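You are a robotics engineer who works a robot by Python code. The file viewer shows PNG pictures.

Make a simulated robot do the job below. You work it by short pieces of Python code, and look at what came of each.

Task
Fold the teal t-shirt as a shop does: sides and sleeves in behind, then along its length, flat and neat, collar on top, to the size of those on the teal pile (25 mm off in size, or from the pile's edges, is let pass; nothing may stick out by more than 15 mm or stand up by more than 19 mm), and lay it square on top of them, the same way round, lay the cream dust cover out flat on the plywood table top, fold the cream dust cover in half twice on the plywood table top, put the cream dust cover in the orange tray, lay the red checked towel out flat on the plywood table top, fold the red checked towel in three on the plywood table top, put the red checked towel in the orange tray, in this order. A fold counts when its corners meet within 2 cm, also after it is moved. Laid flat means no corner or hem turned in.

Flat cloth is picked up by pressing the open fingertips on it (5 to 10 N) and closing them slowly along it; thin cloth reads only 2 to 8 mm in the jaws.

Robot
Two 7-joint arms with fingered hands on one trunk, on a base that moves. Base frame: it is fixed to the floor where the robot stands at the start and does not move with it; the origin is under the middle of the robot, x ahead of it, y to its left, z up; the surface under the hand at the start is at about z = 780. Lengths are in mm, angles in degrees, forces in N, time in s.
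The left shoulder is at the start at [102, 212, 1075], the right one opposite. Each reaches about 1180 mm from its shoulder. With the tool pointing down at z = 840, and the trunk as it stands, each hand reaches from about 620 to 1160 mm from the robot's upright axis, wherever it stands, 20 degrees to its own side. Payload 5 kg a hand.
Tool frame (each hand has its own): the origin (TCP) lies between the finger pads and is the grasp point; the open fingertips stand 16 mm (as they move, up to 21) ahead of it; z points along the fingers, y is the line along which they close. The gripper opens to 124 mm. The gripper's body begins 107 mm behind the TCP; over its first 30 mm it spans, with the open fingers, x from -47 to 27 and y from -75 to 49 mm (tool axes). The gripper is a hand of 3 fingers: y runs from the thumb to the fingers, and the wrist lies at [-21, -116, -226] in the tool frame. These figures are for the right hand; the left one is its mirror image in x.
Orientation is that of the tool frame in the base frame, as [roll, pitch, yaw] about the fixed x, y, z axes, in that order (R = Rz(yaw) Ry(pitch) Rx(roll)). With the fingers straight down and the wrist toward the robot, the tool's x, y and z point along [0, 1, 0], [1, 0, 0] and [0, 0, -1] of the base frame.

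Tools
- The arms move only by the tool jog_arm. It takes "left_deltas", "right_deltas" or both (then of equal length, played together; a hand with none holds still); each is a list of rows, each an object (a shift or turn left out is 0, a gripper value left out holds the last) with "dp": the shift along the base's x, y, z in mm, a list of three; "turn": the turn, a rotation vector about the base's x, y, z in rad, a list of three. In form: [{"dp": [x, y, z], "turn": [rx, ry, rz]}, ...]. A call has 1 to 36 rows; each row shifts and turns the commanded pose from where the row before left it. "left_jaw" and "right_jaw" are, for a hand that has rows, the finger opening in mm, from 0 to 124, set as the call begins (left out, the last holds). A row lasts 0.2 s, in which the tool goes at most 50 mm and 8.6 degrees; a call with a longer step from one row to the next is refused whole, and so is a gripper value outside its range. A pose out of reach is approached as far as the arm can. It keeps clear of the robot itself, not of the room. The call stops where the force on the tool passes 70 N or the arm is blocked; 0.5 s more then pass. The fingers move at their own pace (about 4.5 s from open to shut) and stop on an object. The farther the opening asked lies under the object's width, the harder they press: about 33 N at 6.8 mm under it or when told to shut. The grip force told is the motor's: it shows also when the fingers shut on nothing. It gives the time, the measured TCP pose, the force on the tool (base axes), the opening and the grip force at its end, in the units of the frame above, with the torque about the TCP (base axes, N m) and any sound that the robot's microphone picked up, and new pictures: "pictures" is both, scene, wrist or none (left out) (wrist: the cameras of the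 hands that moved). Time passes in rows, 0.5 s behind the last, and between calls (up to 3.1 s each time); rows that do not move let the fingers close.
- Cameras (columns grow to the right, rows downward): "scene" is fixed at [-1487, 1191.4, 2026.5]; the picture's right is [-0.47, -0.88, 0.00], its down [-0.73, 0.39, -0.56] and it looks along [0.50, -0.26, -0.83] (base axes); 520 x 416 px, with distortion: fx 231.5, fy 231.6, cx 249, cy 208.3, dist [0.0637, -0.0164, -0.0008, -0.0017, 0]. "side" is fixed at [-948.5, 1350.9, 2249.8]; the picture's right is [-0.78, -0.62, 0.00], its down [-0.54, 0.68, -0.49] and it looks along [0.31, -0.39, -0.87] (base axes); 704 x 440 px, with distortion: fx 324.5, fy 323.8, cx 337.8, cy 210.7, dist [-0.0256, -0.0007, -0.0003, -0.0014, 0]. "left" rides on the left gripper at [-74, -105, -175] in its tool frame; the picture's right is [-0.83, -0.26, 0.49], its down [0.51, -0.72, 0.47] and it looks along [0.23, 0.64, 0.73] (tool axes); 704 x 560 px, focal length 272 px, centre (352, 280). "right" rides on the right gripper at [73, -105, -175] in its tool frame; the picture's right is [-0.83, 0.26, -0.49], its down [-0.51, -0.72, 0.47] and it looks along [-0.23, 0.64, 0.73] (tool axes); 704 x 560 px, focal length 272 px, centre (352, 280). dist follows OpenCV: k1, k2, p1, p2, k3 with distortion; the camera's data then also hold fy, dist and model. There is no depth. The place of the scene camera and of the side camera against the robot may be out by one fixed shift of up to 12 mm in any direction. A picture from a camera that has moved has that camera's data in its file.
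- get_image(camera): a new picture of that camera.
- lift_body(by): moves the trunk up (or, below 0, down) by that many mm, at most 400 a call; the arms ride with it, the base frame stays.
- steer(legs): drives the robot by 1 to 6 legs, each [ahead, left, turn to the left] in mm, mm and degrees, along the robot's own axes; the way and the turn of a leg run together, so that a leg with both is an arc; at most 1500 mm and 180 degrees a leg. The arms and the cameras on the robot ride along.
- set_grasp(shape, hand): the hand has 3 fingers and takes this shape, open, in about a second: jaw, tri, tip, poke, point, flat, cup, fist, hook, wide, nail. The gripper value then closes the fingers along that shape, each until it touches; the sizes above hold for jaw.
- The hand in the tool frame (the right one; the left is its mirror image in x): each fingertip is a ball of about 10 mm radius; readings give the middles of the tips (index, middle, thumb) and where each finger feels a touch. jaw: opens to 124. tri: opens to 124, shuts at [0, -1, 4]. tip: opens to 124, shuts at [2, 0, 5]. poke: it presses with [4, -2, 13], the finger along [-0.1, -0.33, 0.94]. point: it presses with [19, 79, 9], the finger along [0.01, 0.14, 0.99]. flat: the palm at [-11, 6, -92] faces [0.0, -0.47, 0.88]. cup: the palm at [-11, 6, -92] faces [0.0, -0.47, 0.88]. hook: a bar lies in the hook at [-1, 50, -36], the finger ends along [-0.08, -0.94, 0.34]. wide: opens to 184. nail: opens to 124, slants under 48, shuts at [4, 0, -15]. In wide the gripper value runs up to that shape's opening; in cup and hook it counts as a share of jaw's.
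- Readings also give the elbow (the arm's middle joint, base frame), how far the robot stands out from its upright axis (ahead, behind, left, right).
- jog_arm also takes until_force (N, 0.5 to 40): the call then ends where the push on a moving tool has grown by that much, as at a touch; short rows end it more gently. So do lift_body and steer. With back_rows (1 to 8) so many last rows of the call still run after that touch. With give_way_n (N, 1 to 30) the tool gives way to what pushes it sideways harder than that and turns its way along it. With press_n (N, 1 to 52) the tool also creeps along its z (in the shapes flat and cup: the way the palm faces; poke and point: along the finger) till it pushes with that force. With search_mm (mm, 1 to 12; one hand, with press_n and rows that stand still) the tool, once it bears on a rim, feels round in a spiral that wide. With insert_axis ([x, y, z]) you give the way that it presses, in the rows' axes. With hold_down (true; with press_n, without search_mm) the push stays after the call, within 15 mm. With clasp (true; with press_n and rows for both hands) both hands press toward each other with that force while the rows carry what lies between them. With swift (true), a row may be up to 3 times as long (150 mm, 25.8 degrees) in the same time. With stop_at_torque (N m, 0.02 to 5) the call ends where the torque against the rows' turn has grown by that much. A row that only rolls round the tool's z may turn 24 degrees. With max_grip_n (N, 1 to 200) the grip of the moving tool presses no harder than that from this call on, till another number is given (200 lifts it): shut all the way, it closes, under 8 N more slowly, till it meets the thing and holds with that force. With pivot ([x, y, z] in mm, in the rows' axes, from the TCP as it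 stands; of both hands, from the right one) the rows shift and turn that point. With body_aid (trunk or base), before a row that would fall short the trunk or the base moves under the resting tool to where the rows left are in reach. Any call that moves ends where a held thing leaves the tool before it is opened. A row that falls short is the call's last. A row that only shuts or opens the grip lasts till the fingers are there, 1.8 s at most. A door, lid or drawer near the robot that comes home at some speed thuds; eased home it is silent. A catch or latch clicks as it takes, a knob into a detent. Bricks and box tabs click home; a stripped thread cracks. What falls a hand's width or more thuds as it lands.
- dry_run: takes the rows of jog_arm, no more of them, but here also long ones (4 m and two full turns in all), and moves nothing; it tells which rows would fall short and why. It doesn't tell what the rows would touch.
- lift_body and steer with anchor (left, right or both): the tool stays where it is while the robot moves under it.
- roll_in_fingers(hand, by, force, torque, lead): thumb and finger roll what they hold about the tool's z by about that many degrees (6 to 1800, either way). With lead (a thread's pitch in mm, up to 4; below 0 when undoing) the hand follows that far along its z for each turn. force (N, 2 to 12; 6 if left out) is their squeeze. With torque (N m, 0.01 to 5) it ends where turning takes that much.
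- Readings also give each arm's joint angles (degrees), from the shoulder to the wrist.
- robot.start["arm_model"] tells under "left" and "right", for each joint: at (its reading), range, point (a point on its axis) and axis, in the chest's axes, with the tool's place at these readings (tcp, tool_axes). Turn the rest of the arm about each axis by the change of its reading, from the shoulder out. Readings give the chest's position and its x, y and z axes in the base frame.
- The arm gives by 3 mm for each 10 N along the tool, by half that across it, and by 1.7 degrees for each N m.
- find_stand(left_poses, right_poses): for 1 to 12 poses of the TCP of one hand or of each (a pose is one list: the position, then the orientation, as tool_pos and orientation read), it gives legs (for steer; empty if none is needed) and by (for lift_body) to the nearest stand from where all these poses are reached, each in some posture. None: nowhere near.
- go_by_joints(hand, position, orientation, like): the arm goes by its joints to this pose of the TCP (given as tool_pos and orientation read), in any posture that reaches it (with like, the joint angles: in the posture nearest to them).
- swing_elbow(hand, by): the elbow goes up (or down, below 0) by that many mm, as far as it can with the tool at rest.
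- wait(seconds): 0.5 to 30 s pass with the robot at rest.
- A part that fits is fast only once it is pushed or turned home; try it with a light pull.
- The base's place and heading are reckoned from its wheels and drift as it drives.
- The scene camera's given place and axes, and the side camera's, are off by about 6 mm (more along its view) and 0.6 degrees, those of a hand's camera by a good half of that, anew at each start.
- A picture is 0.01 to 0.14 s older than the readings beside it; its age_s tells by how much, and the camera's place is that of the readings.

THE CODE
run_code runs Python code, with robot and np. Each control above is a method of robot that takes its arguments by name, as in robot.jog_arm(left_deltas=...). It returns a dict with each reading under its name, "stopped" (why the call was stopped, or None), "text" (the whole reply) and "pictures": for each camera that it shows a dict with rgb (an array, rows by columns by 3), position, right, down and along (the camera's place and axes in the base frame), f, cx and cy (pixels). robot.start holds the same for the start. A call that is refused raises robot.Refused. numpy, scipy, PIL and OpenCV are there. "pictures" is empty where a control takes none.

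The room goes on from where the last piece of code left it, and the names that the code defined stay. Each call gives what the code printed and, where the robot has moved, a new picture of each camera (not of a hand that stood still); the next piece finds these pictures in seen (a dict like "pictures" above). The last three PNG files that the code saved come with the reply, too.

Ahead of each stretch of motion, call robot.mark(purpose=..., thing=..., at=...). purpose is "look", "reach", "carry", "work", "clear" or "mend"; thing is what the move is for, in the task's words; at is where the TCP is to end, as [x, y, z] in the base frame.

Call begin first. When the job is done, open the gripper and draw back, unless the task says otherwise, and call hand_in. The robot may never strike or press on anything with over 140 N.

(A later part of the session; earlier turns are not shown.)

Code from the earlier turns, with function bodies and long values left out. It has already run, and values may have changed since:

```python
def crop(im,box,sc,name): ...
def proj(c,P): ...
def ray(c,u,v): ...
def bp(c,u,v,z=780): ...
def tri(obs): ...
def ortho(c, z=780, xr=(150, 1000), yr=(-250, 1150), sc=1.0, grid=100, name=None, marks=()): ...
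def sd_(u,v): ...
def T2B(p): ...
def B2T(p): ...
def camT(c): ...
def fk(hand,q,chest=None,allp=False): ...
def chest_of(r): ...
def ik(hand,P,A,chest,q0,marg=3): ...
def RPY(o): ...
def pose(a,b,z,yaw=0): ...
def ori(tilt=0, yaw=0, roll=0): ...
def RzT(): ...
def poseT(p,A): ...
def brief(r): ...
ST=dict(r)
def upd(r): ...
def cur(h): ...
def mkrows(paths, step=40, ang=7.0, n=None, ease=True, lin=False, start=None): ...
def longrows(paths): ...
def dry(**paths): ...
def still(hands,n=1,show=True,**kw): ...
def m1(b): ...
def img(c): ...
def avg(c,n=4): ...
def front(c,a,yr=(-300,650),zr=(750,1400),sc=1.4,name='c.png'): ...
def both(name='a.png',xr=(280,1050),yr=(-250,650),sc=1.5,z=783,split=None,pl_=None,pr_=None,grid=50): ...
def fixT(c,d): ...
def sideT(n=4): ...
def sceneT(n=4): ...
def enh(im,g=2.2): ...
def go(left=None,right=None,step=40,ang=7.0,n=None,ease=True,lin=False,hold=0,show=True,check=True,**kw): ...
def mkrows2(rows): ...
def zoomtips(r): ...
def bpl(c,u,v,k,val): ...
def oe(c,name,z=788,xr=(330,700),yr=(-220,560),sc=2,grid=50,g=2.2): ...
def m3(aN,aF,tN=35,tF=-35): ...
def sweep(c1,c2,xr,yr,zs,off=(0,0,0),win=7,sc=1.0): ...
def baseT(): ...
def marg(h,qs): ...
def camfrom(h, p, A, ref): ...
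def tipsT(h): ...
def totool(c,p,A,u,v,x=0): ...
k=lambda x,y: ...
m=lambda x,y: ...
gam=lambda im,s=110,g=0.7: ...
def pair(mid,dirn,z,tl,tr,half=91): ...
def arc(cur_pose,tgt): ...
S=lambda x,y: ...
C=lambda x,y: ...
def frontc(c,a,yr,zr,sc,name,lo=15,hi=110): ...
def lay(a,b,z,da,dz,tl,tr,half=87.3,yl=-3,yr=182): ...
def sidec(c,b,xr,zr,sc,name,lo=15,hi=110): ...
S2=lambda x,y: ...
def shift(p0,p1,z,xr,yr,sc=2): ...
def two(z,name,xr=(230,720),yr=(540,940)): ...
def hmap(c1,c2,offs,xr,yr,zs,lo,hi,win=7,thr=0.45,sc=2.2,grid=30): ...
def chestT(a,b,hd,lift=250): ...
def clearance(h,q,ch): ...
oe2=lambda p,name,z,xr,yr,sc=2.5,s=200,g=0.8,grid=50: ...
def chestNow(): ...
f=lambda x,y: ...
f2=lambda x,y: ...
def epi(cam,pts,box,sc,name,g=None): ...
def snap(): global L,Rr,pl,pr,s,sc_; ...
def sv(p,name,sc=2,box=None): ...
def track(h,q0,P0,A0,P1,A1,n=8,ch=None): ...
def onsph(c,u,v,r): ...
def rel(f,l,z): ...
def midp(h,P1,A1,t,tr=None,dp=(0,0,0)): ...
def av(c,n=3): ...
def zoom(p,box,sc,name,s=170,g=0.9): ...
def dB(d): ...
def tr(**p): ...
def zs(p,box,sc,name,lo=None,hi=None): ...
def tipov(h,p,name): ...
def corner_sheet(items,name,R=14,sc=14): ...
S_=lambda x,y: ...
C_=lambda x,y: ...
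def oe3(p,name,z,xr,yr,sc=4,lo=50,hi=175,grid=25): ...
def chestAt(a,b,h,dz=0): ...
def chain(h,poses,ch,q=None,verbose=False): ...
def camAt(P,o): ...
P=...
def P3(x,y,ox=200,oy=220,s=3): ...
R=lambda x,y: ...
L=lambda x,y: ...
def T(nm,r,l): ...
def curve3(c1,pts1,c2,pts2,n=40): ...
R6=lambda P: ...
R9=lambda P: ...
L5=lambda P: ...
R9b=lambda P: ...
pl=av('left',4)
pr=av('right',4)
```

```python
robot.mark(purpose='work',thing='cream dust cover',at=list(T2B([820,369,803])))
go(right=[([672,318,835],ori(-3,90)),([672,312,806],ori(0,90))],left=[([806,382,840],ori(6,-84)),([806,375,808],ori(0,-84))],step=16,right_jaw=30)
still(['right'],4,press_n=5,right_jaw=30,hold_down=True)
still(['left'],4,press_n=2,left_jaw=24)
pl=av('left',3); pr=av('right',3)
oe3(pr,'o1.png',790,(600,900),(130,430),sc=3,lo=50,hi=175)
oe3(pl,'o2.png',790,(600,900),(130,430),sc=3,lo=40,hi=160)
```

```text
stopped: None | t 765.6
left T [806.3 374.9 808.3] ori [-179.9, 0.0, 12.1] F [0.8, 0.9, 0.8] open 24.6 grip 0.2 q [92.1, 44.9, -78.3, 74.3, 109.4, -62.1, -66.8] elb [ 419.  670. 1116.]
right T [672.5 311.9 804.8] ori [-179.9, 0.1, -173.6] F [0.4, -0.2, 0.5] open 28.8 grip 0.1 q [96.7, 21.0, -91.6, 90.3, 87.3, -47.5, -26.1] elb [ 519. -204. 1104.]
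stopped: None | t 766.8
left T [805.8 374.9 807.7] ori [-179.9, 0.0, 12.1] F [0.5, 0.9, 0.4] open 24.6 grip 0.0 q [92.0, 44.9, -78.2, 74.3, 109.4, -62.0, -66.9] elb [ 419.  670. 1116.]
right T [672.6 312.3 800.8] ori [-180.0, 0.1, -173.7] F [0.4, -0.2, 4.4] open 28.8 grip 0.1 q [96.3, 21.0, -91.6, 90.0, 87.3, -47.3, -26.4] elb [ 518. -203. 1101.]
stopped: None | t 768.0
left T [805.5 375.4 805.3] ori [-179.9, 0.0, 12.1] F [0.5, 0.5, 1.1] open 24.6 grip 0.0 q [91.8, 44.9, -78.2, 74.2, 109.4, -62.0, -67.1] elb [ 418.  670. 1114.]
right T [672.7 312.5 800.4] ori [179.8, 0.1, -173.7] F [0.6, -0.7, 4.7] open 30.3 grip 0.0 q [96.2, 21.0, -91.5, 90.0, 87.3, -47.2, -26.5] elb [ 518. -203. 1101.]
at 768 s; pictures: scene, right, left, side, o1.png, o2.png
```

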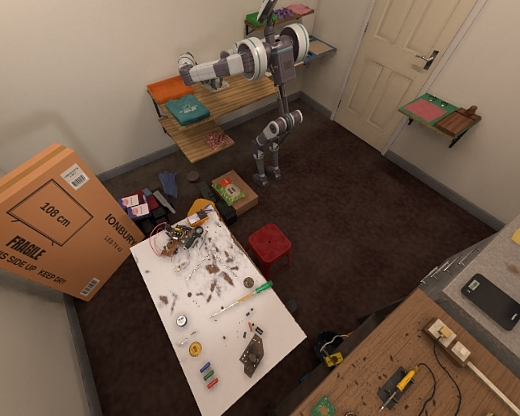

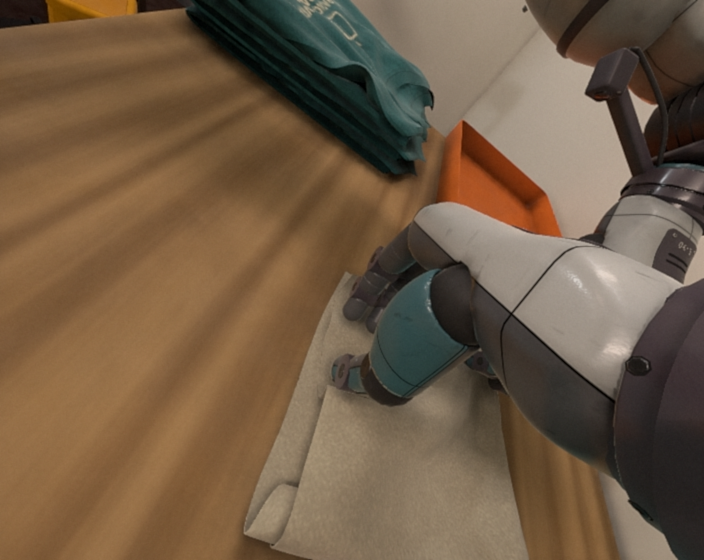

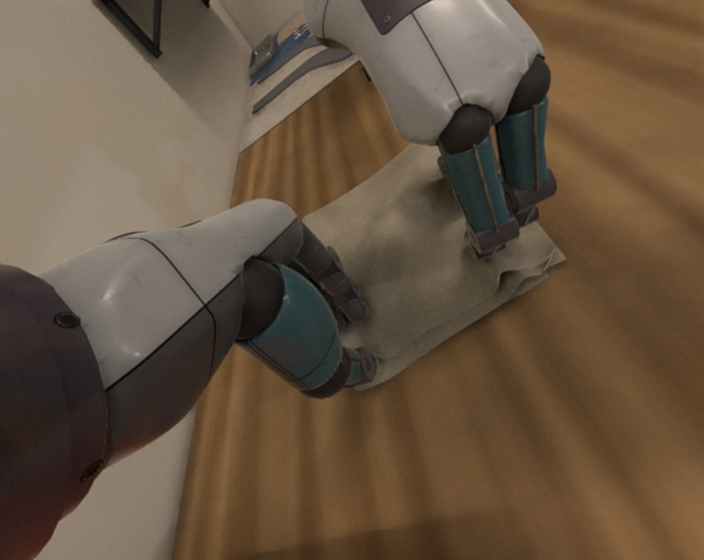

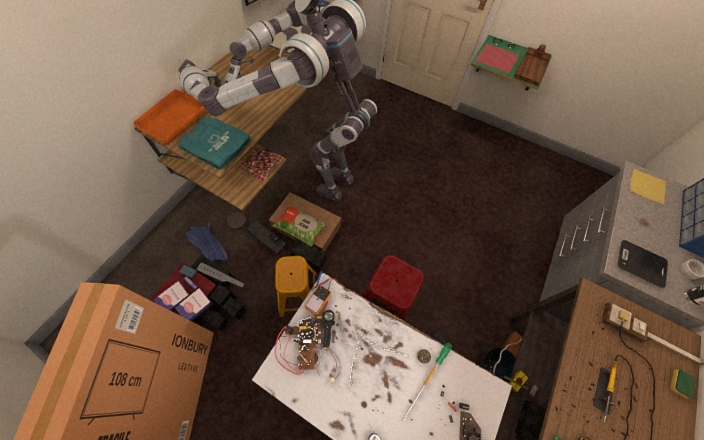

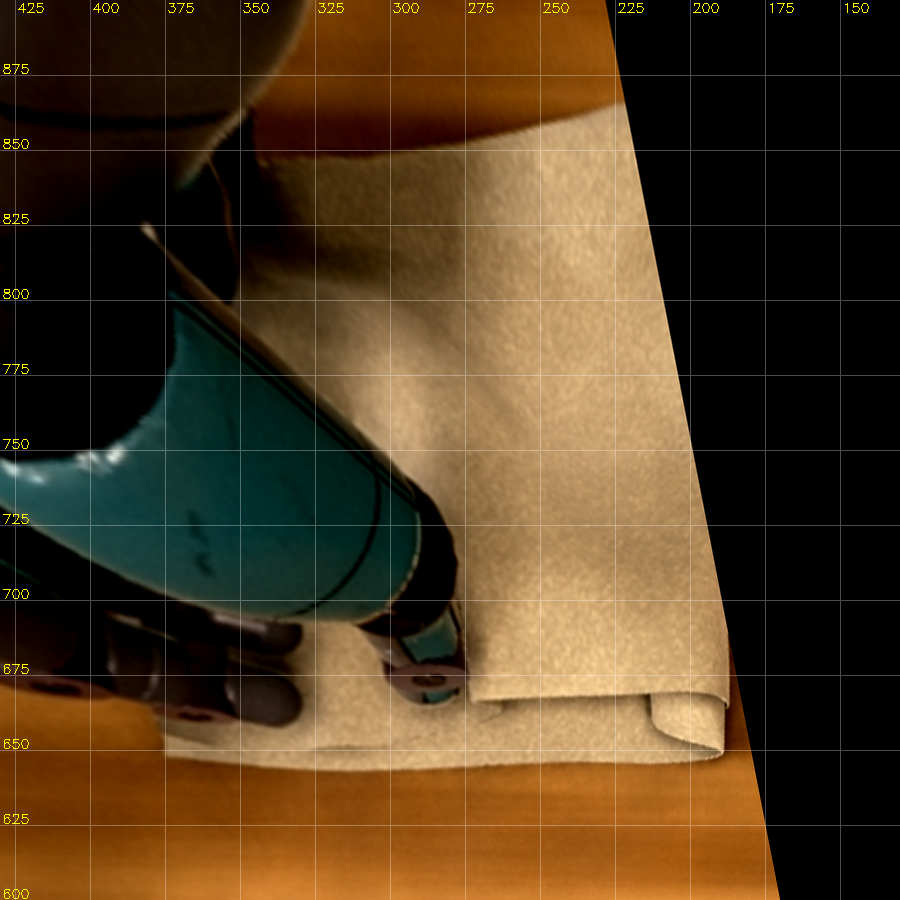

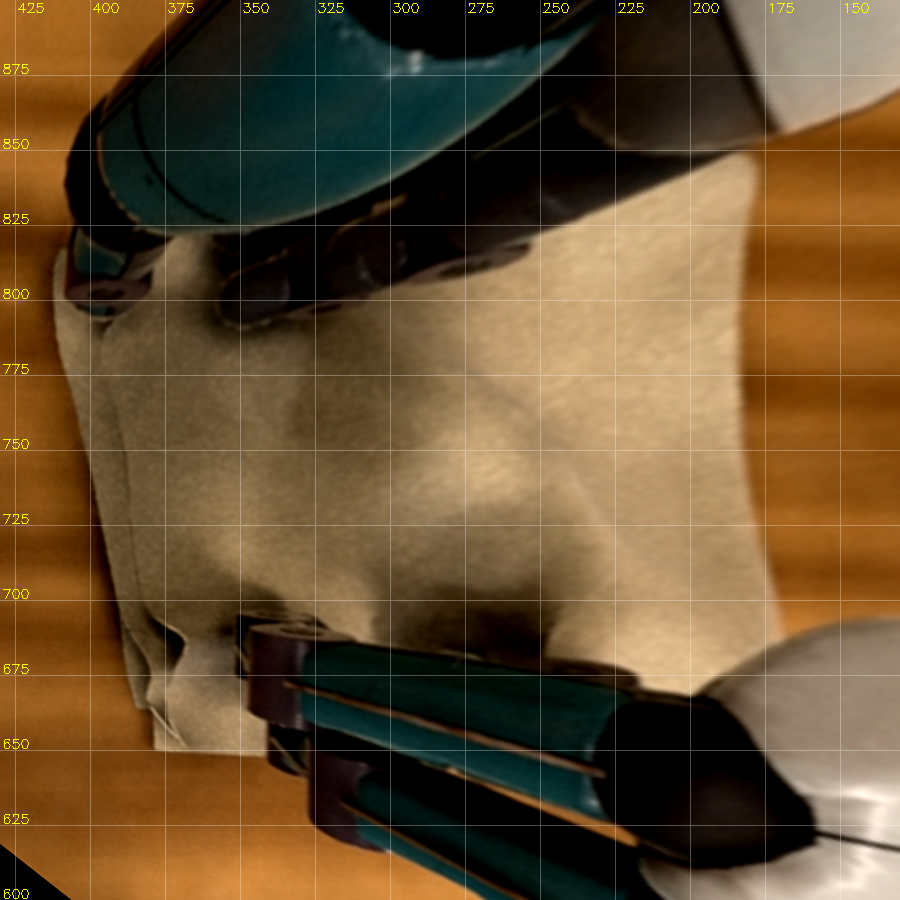

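```python
upd(robot.jog_arm(left_deltas=[{'dp':dB([0,0,0])}]*2+[{'dp':dB([2.5,-1.2,0])}]*6,press_n=2.2,left_jaw=24))
print(cur('left')[0],ST['left']['force'] if 'force' in ST['left'] else '')
P=cur('left')[0]
robot.mark(purpose='clear',thing='cream dust cover',at=list(T2B([815,400,880])))
go(left=[([P[0],P[1],830],ori(0,-84)),([815,400,880],ori(5,-84))],step=16)
pl=av('left',4); pr=av('right',4)
cr=camT(pr); cl=camT(pl)
oe3(pr,'o1.png',790,(600,900),(130,430),sc=3,lo=50,hi=175)
oe3(pl,'o2.png',790,(600,900),(130,430),sc=3,lo=40,hi=160)
sv(pl,'l.png',4,(280,180,600,420))
```

```text
Traceback (most recent call last):
  File "code261", line 2, in <module>
    print(cur('left')[0],ST['left']['force'] if 'force' in ST['left'] else '')
                                                           ~~^^^^^^^^
KeyError: 'left'
at 770 s; pictures: scene, right, left, side
```

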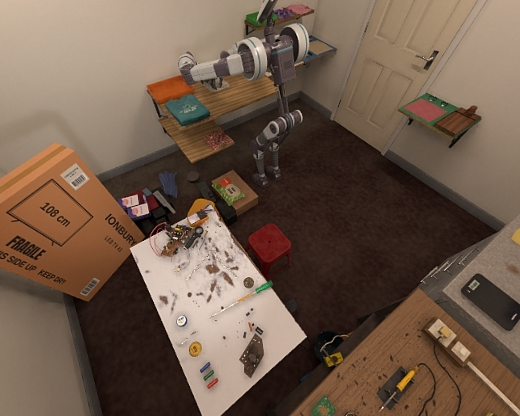

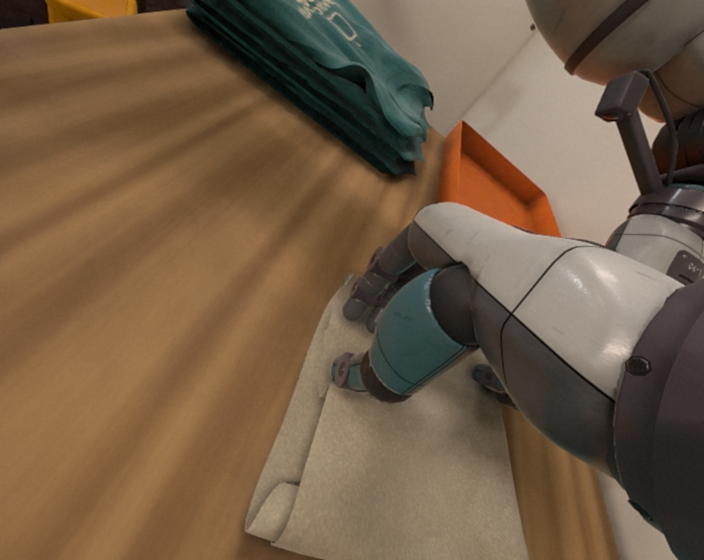

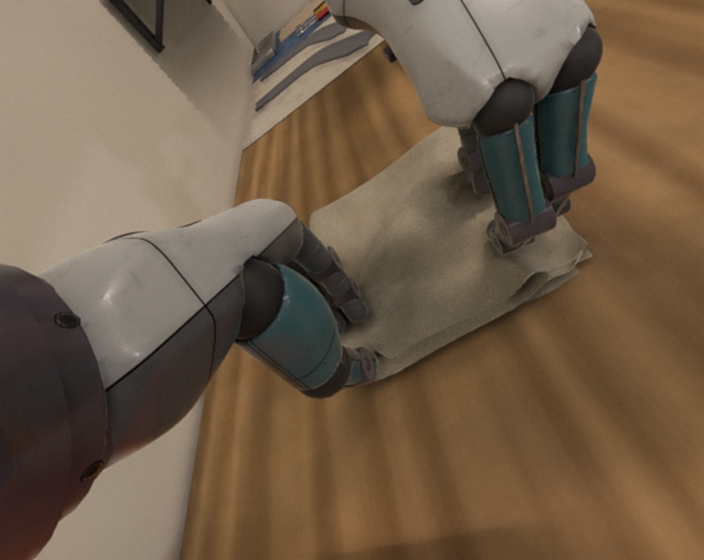

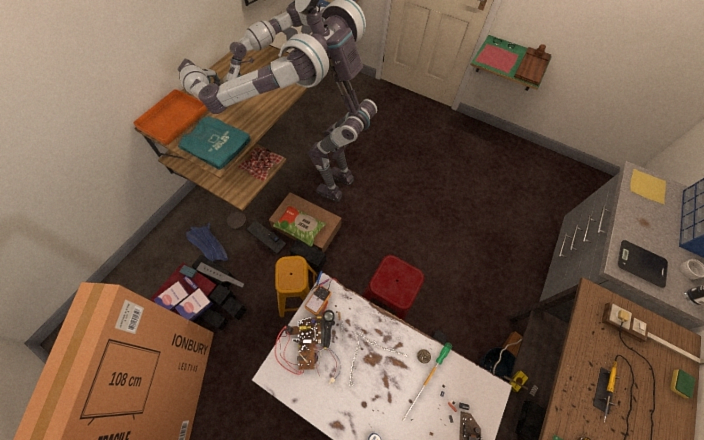

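```python
P=cur('left')[0]; print(P)
robot.mark(purpose='clear',thing='cream dust cover',at=list(T2B([835,420,885])))
go(left=[([P[0],P[1],830],ori(0,-84)),([835,420,885],ori(3,-70))],step=16)
pl=av('left',4); pr=av('right',4)
cr=camT(pr); cl=camT(pl)
oe3(pr,'o1.png',790,(600,900),(130,430),sc=3,lo=50,hi=175)
oe3(pl,'o2.png',790,(600,900),(130,430),sc=3,lo=40,hi=160)
sv(pl,'l.png',4,(280,150,600,420))
```

```text
[820.35858634 368.20210459 802.3       ]
stopped: None | t 772.4
left T [835.  420.2 885.2] ori [177.3, 0.0, 26.5] F [0.3, 1.3, 0.5] open 24.6 grip 0.2 q [94.6, 49.9, -74.6, 76.5, 108.6, -59.4, -54.6] elb [ 398.  702. 1145.]
right T [672.9 312.6 800.5] ori [179.8, 0.1, -173.7] F [0.8, -0.6, 4.0] open 31.2 grip 0.1 q [96.0, 21.0, -91.5, 89.9, 87.3, -47.2, -26.6] elb [ 518. -203. 1101.]
at 772 s; pictures: scene, right, left, side, o1.png, o2.png, l.png
```

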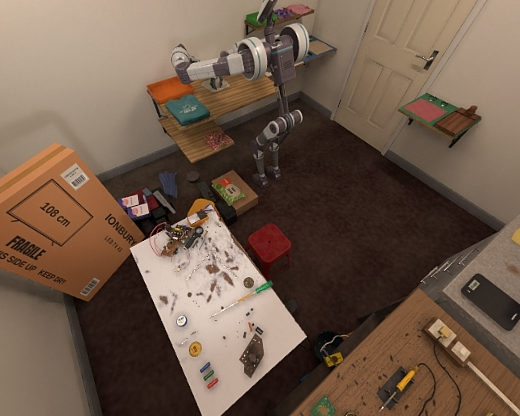

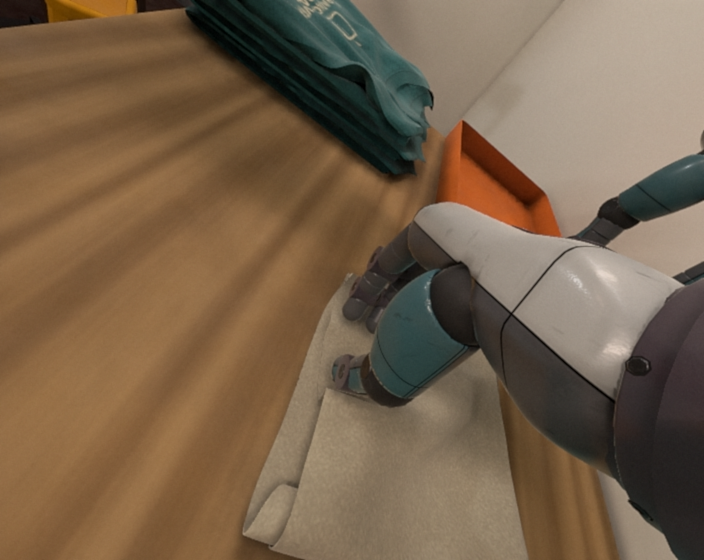

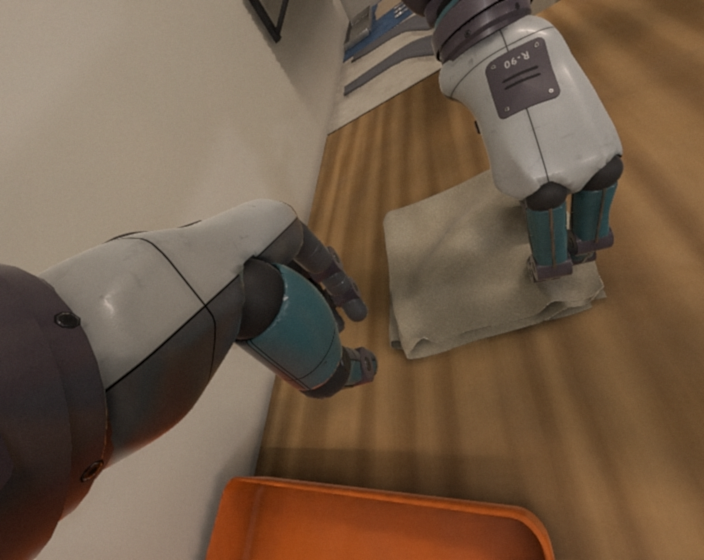

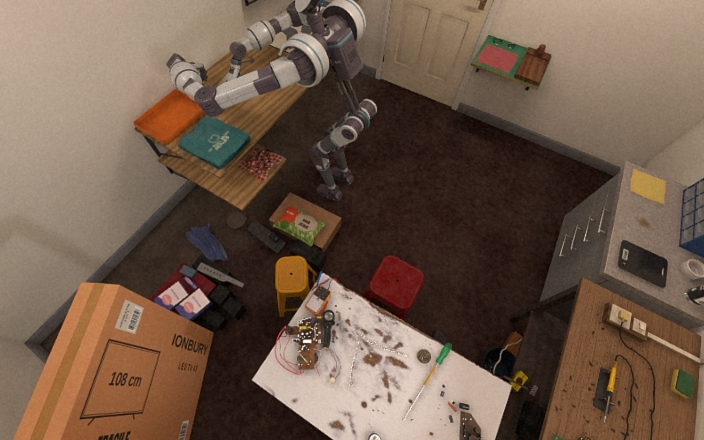

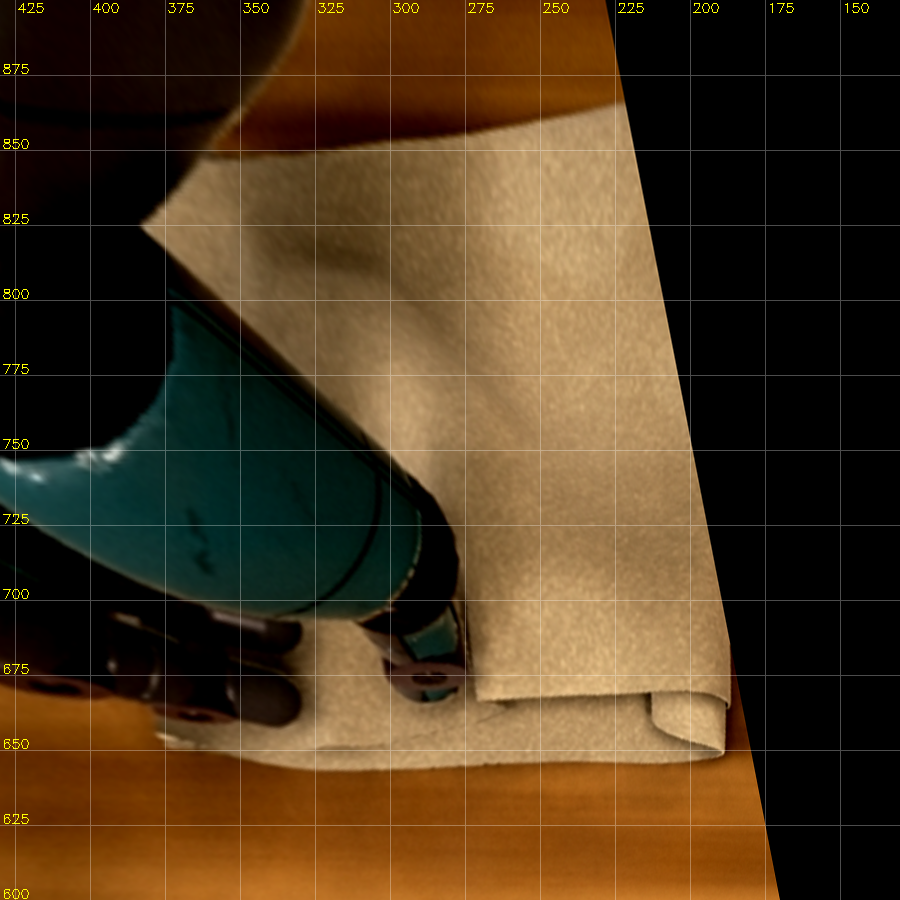

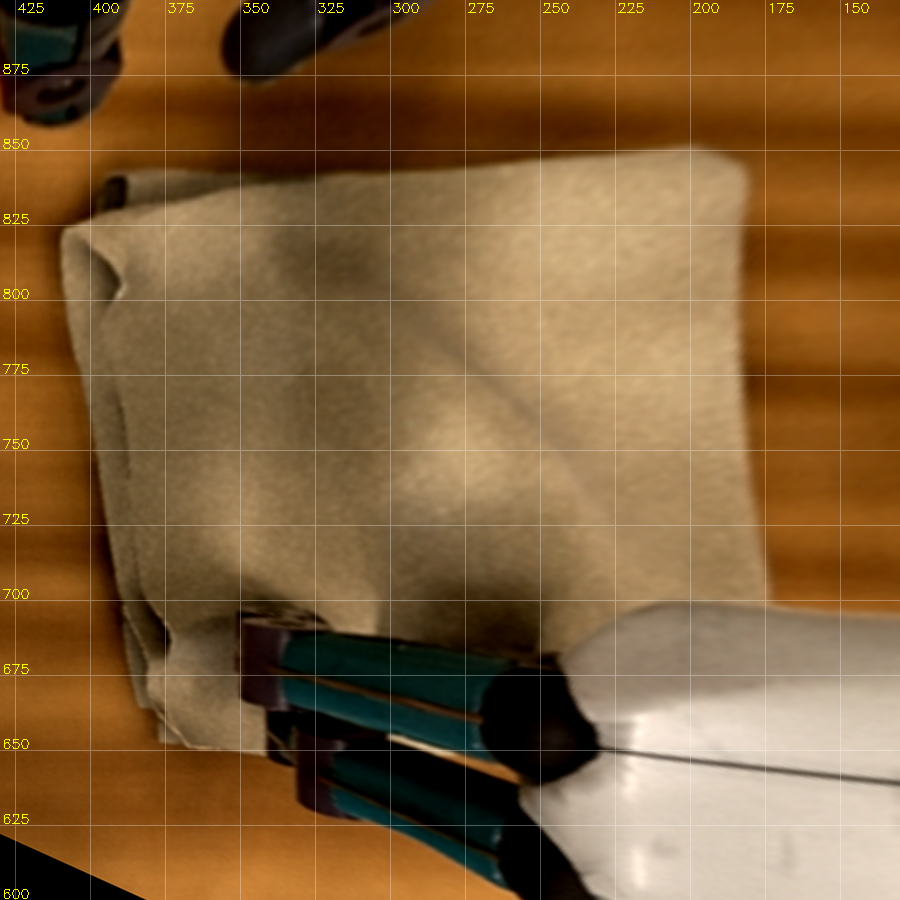

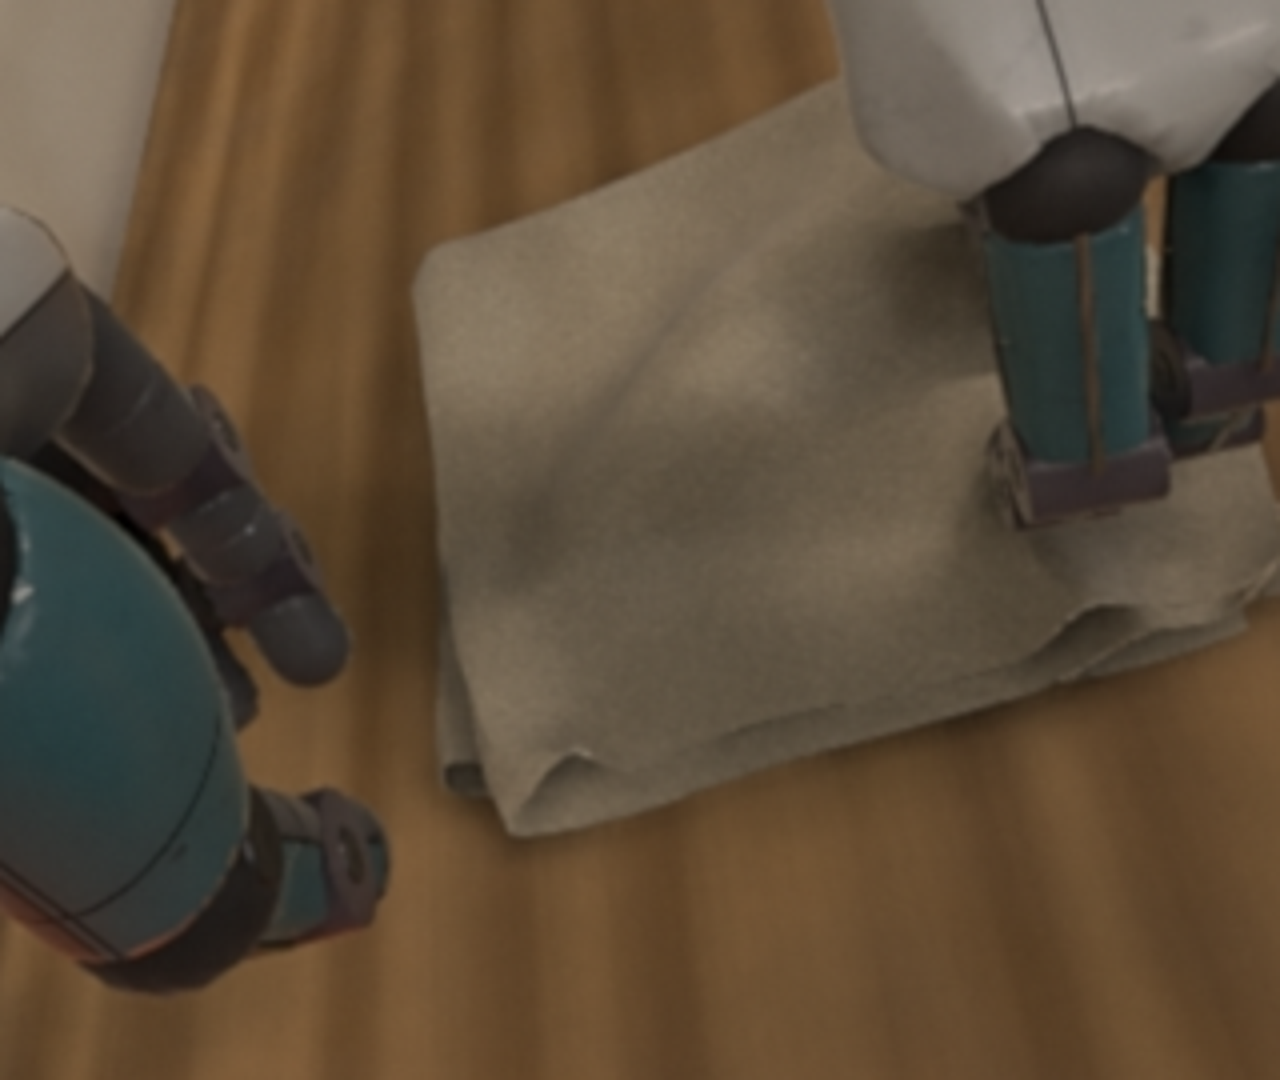

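```python
robot.mark(purpose='work',thing='cream dust cover',at=list(T2B([835,319,803])))
go(left=[([838,370,880],ori(2,-85)),([835,324,850],ori(0,-95))],n=14,left_jaw=106)
go(left=[([835,320,806],ori(0,-95))],step=10,left_jaw=106)
still(['left'],5,press_n=4,left_jaw=106)
print(tipsT('left'))
pl=av('left',3); pr=av('right',3)
oe3(pl,'o2.png',790,(600,900),(130,430),sc=3,lo=40,hi=160)
print(ST['text'][:1500] if 'text' in ST else ST.keys())
```

```text
stopped: None | t 775.7
left T [834.8 322.8 850.4] ori [-179.8, -0.1, 1.3] F [0.6, 0.8, 0.3] open 106.8 grip 0.0 q [96.2, 37.1, -77.3, 67.3, 110.7, -71.3, -73.6] elb [ 466.  619. 1127.]
right T [672.4 312.4 800.4] ori [179.9, 0.1, -173.7] F [0.2, -0.4, 4.3] open 30.0 grip 0.0 q [96.3, 21.0, -91.4, 90.1, 87.2, -47.4, -26.4] elb [ 518. -204. 1100.]
stopped: None | t 778.4
left T [836.  320.7 805.4] ori [179.7, 0.2, 1.3] F [0.3, 0.4, 0.6] open 106.8 grip 0.1 q [93.4, 35.2, -77.6, 63.6, 110.8, -69.7, -77.0] elb [ 466.  606. 1107.]
right T [672.6 312.8 800.2] ori [179.8, 0.1, -173.7] F [0.2, -0.1, 5.2] open 23.4 grip 0.3 q [96.1, 20.9, -91.4, 89.9, 87.2, -47.3, -26.4] elb [ 518. -203. 1100.]
stopped: None | t 779.8
left T [835.  321.2 798. ] ori [179.8, 0.2, 1.3] F [0.3, 0.4, 0.6] open 106.8 grip 0.1 q [92.9, 35.0, -77.4, 63.1, 110.6, -69.5, -77.5] elb [ 466.  604. 1103.]
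right T [672.5 312.8 800.3] ori [179.9, 0.1, -173.7] F [0.4, -0.1, 4.7] open 23.4 grip 1.1 q [96.1, 20.9, -91.4, 89.9, 87.1, -47.3, -26.4] elb [ 518. -203. 1100.]
[[820.7 259.7 793.4]
 [845.5 257.5 793.8]
 [840.4 385.  793.8]]
clock: 779.8
left_tool_pos: [794.7, 410.9, 798.0]
left_orientation: [179.8, 0.2, 1.3]
left_ft_force: [0.3, 0.4, 0.6]
left_mean force: [0.43, 0.67, 0.32]
left_wrist_torque: [-0.01, 0.04, -0.04]
left_opening: 106.8
left_grasp_force: 0.1
left_shape: jaw
left_fingertips: [[-8.9, 62.5, 4.8], [16.0, 62.5, 4.4], [-0.2, -64.0, 4.0]]
left_joint angles: [92.9, 35.0, -77.4, 63.1, 110.6, -69.5, -77.5]
left_elbow: [397.0, 651.0, 1103.3]
right_tool_pos: [634.1, 384.7, 800.3]
right_orientation: [179.9, 0.1, -173.7]
right_ft_force: [0.4, -0.1, 4.7]
right_mean force: [0.41, -0.09, 4.79]
right_still pressing with: 5
right_wrist_torque: [0.0, 0.11, 0.05]
right_opening: 23.4
right_grasp_force: 1.1
right_shape: jaw
right_fingertips: [[8.2, 19.1, 5.3], [-14.8, 20.6, 5.1], [-0.2, -21.6, 3.1]]
right_joint angles: [96.1, 20.9, -91.4, 89.9, 87.1, -47.3, -26.4]
right_elbow: [537.0, -144.9, 1100.0]
left joints allow a turn about the tool's z of: [100.0, -80.0]
trunk travel left (down, up): [-449.0, 115.0]
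robot x, y, heading: [1.9, 145.2, 6.3]
stands out: [910.0, 260.0, 540.0, 430.0]
chest position: [49.5, 151.4, 1264.6]
chest axes: [[0.895, 0.101, -0.4344], [-0.1121, 0.9937, 0.0001], [0.4317, 0.0486, 0.9007]]
stops so far: 1
at 780 s; pictures: scene, right, left, side, o2.png
```

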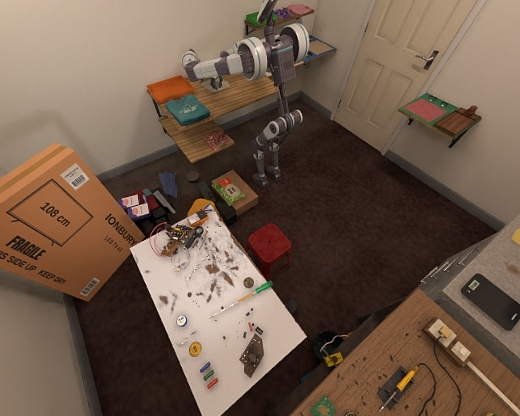

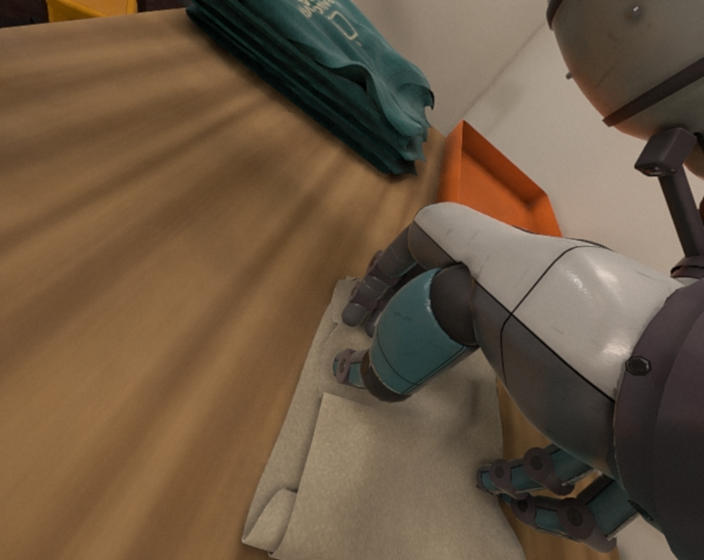

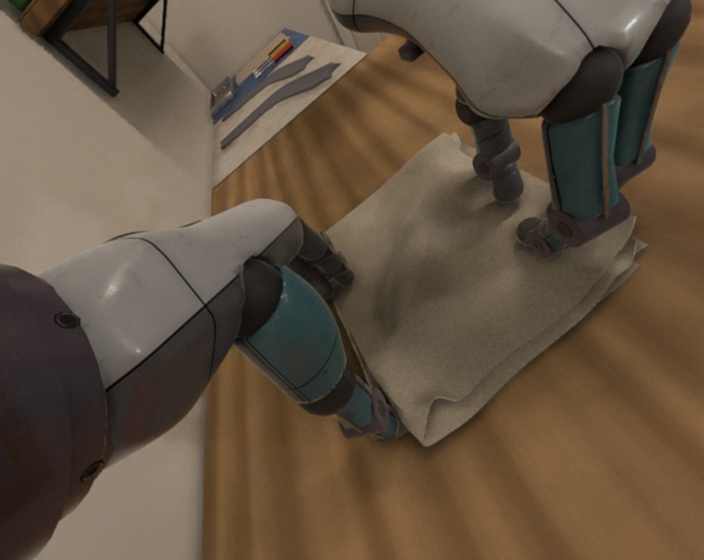

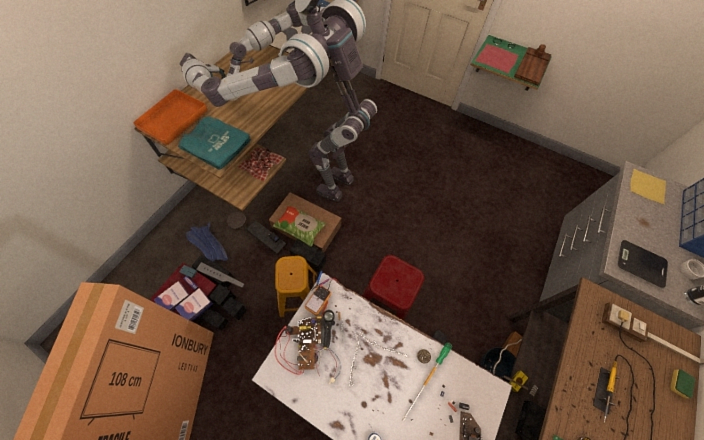

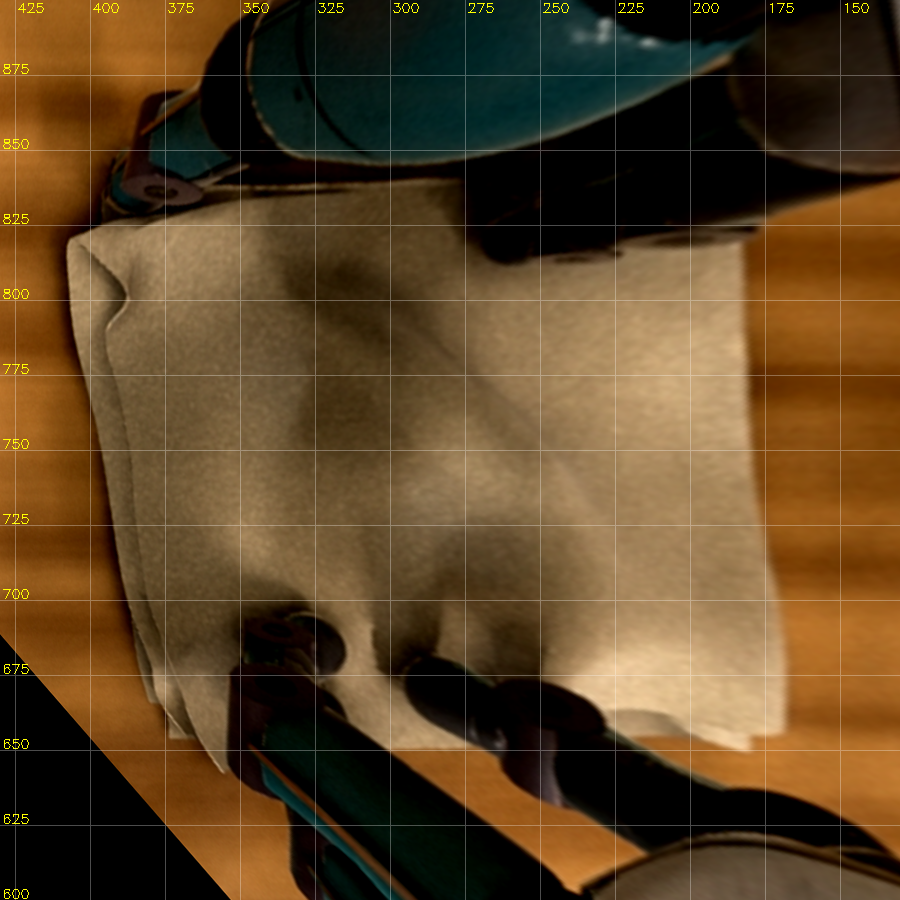

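```python
still(['left'],5,press_n=4,left_jaw=106)
r=robot.jog_arm(left_deltas=[{'dp':dB([-0.2,-3,0])}]*3+[{'dp':[0,0,0]}]*2,press_n=4,left_jaw=124); upd(r); brief(r)
print(tipsT('left'))
pl=av('left',3); pr=av('right',3)
oe3(pl,'o2.png',790,(600,900),(130,430),sc=3,lo=40,hi=160)
oe3(pr,'o1.png',790,(600,900),(130,430),sc=3,lo=50,hi=175)
```

```text
stopped: None | t 781.0
left T [835.9 321.  796.7] ori [179.5, 0.1, 1.4] F [0.4, 1.5, 4.1] open 106.8 grip 0.2 q [92.7, 34.9, -77.2, 62.8, 110.7, -69.5, -77.9] elb [ 466.  602. 1101.]
right T [672.3 312.8 800.3] ori [179.9, 0.1, -173.7] F [0.9, -0.1, 4.3] open 23.4 grip 0.3 q [96.1, 20.9, -91.4, 89.9, 87.1, -47.3, -26.5] elb [ 518. -203. 1100.]
stopped: None | t 782.5
left T [835.  311.8 795.4] ori [179.3, 0.1, 1.3] F [0.3, 0.0, 3.7] open 116.7 grip 0.1 q [92.5, 34.4, -77.1, 63.1, 110.4, -69.1, -77.3] elb [ 467.  599. 1099.]
right T [672.4 312.6 800.3] ori [179.9, 0.1, -173.7] F [0.8, 0.1, 4.4] open 23.4 grip 0.6 q [96.1, 20.9, -91.4, 89.9, 87.1, -47.3, -26.4] elb [ 518. -203. 1100.]
[[819.7 241.9 792.5]
 [843.3 235.8 792.2]
 [841.6 384.1 793. ]]
at 785 s; pictures: scene, left, side, o2.png, o1.png
```

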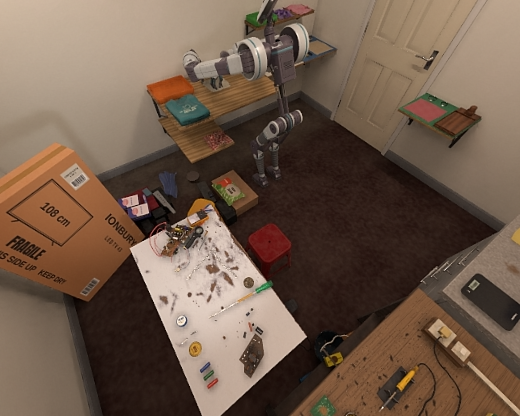

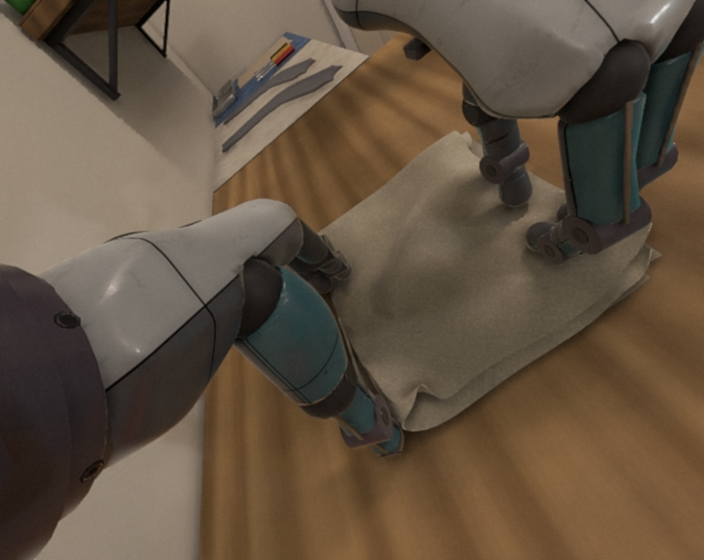

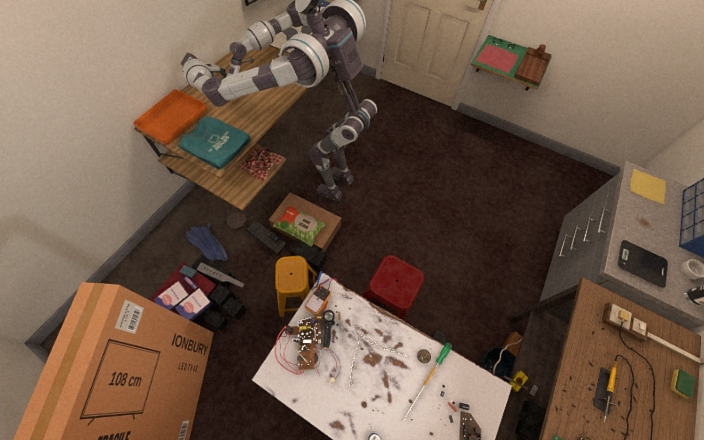

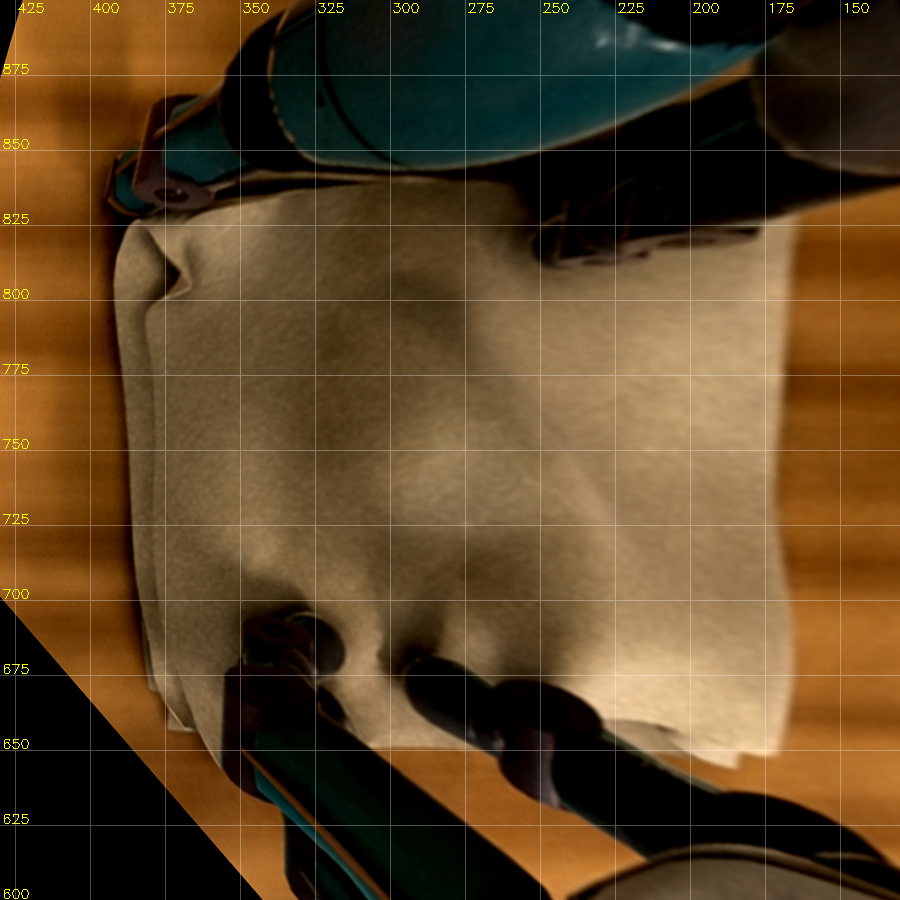

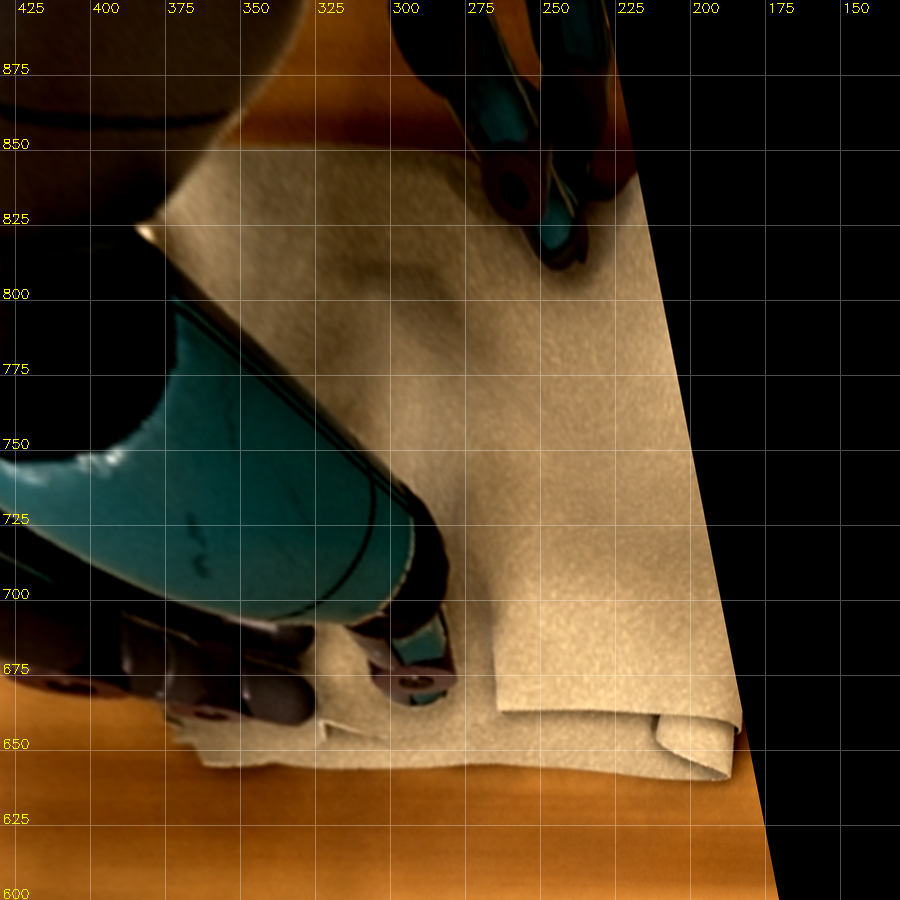

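```python
import itertools
print(ori(0,0,10))
def drys(**p):
    import io,contextlib
    b=io.StringIO()
    with contextlib.redirect_stdout(b): r=dry(**p)
    return str(r).split('\n')[0][:170]
for (yr,yl,ro) in [(0,0,0),(10,-10,0),(15,-15,0),(20,-20,0),(20,0,0),(25,0,0),(30,0,0),(30,10,0),(0,0,8),(0,0,-8),(20,20,0),(20,10,0)]:
    s=drys(right=[([672,300,880],ori(0,80)),([690,205,880],ori(0,yr,ro)),([700,205,802],ori(0,yr,ro))],left=[([835,330,880],ori(0,-85)),([720,380,880],ori(0,yl,-ro)),([700,350,802],ori(0,yl,-ro))])
    print(yr,yl,ro,s)
```

```text
[[ 0.          1.          0.        ]
 [ 0.98480775  0.          0.17364818]
 [ 0.17364818  0.         -0.98480775]]
0 0 0 every row is in reach
10 -10 0 every row is in reach
15 -15 0 every row is in reach
20 -20 0 every row is in reach
20 0 0 every row is in reach
25 0 0 every row is in reach
30 0 0 every row is in reach
30 10 0 every row is in reach
0 0 8 every row is in reach
0 0 -8 left hand would fall short: row 3 (row 3: the arm would meet the other arm; short by 12.0 mm and 0.0 degrees; another posture of the arm reaches the last pose; with body_
20 20 0 every row is in reach
20 10 0 every row is in reach
at 789 s; pictures: scene, side
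```

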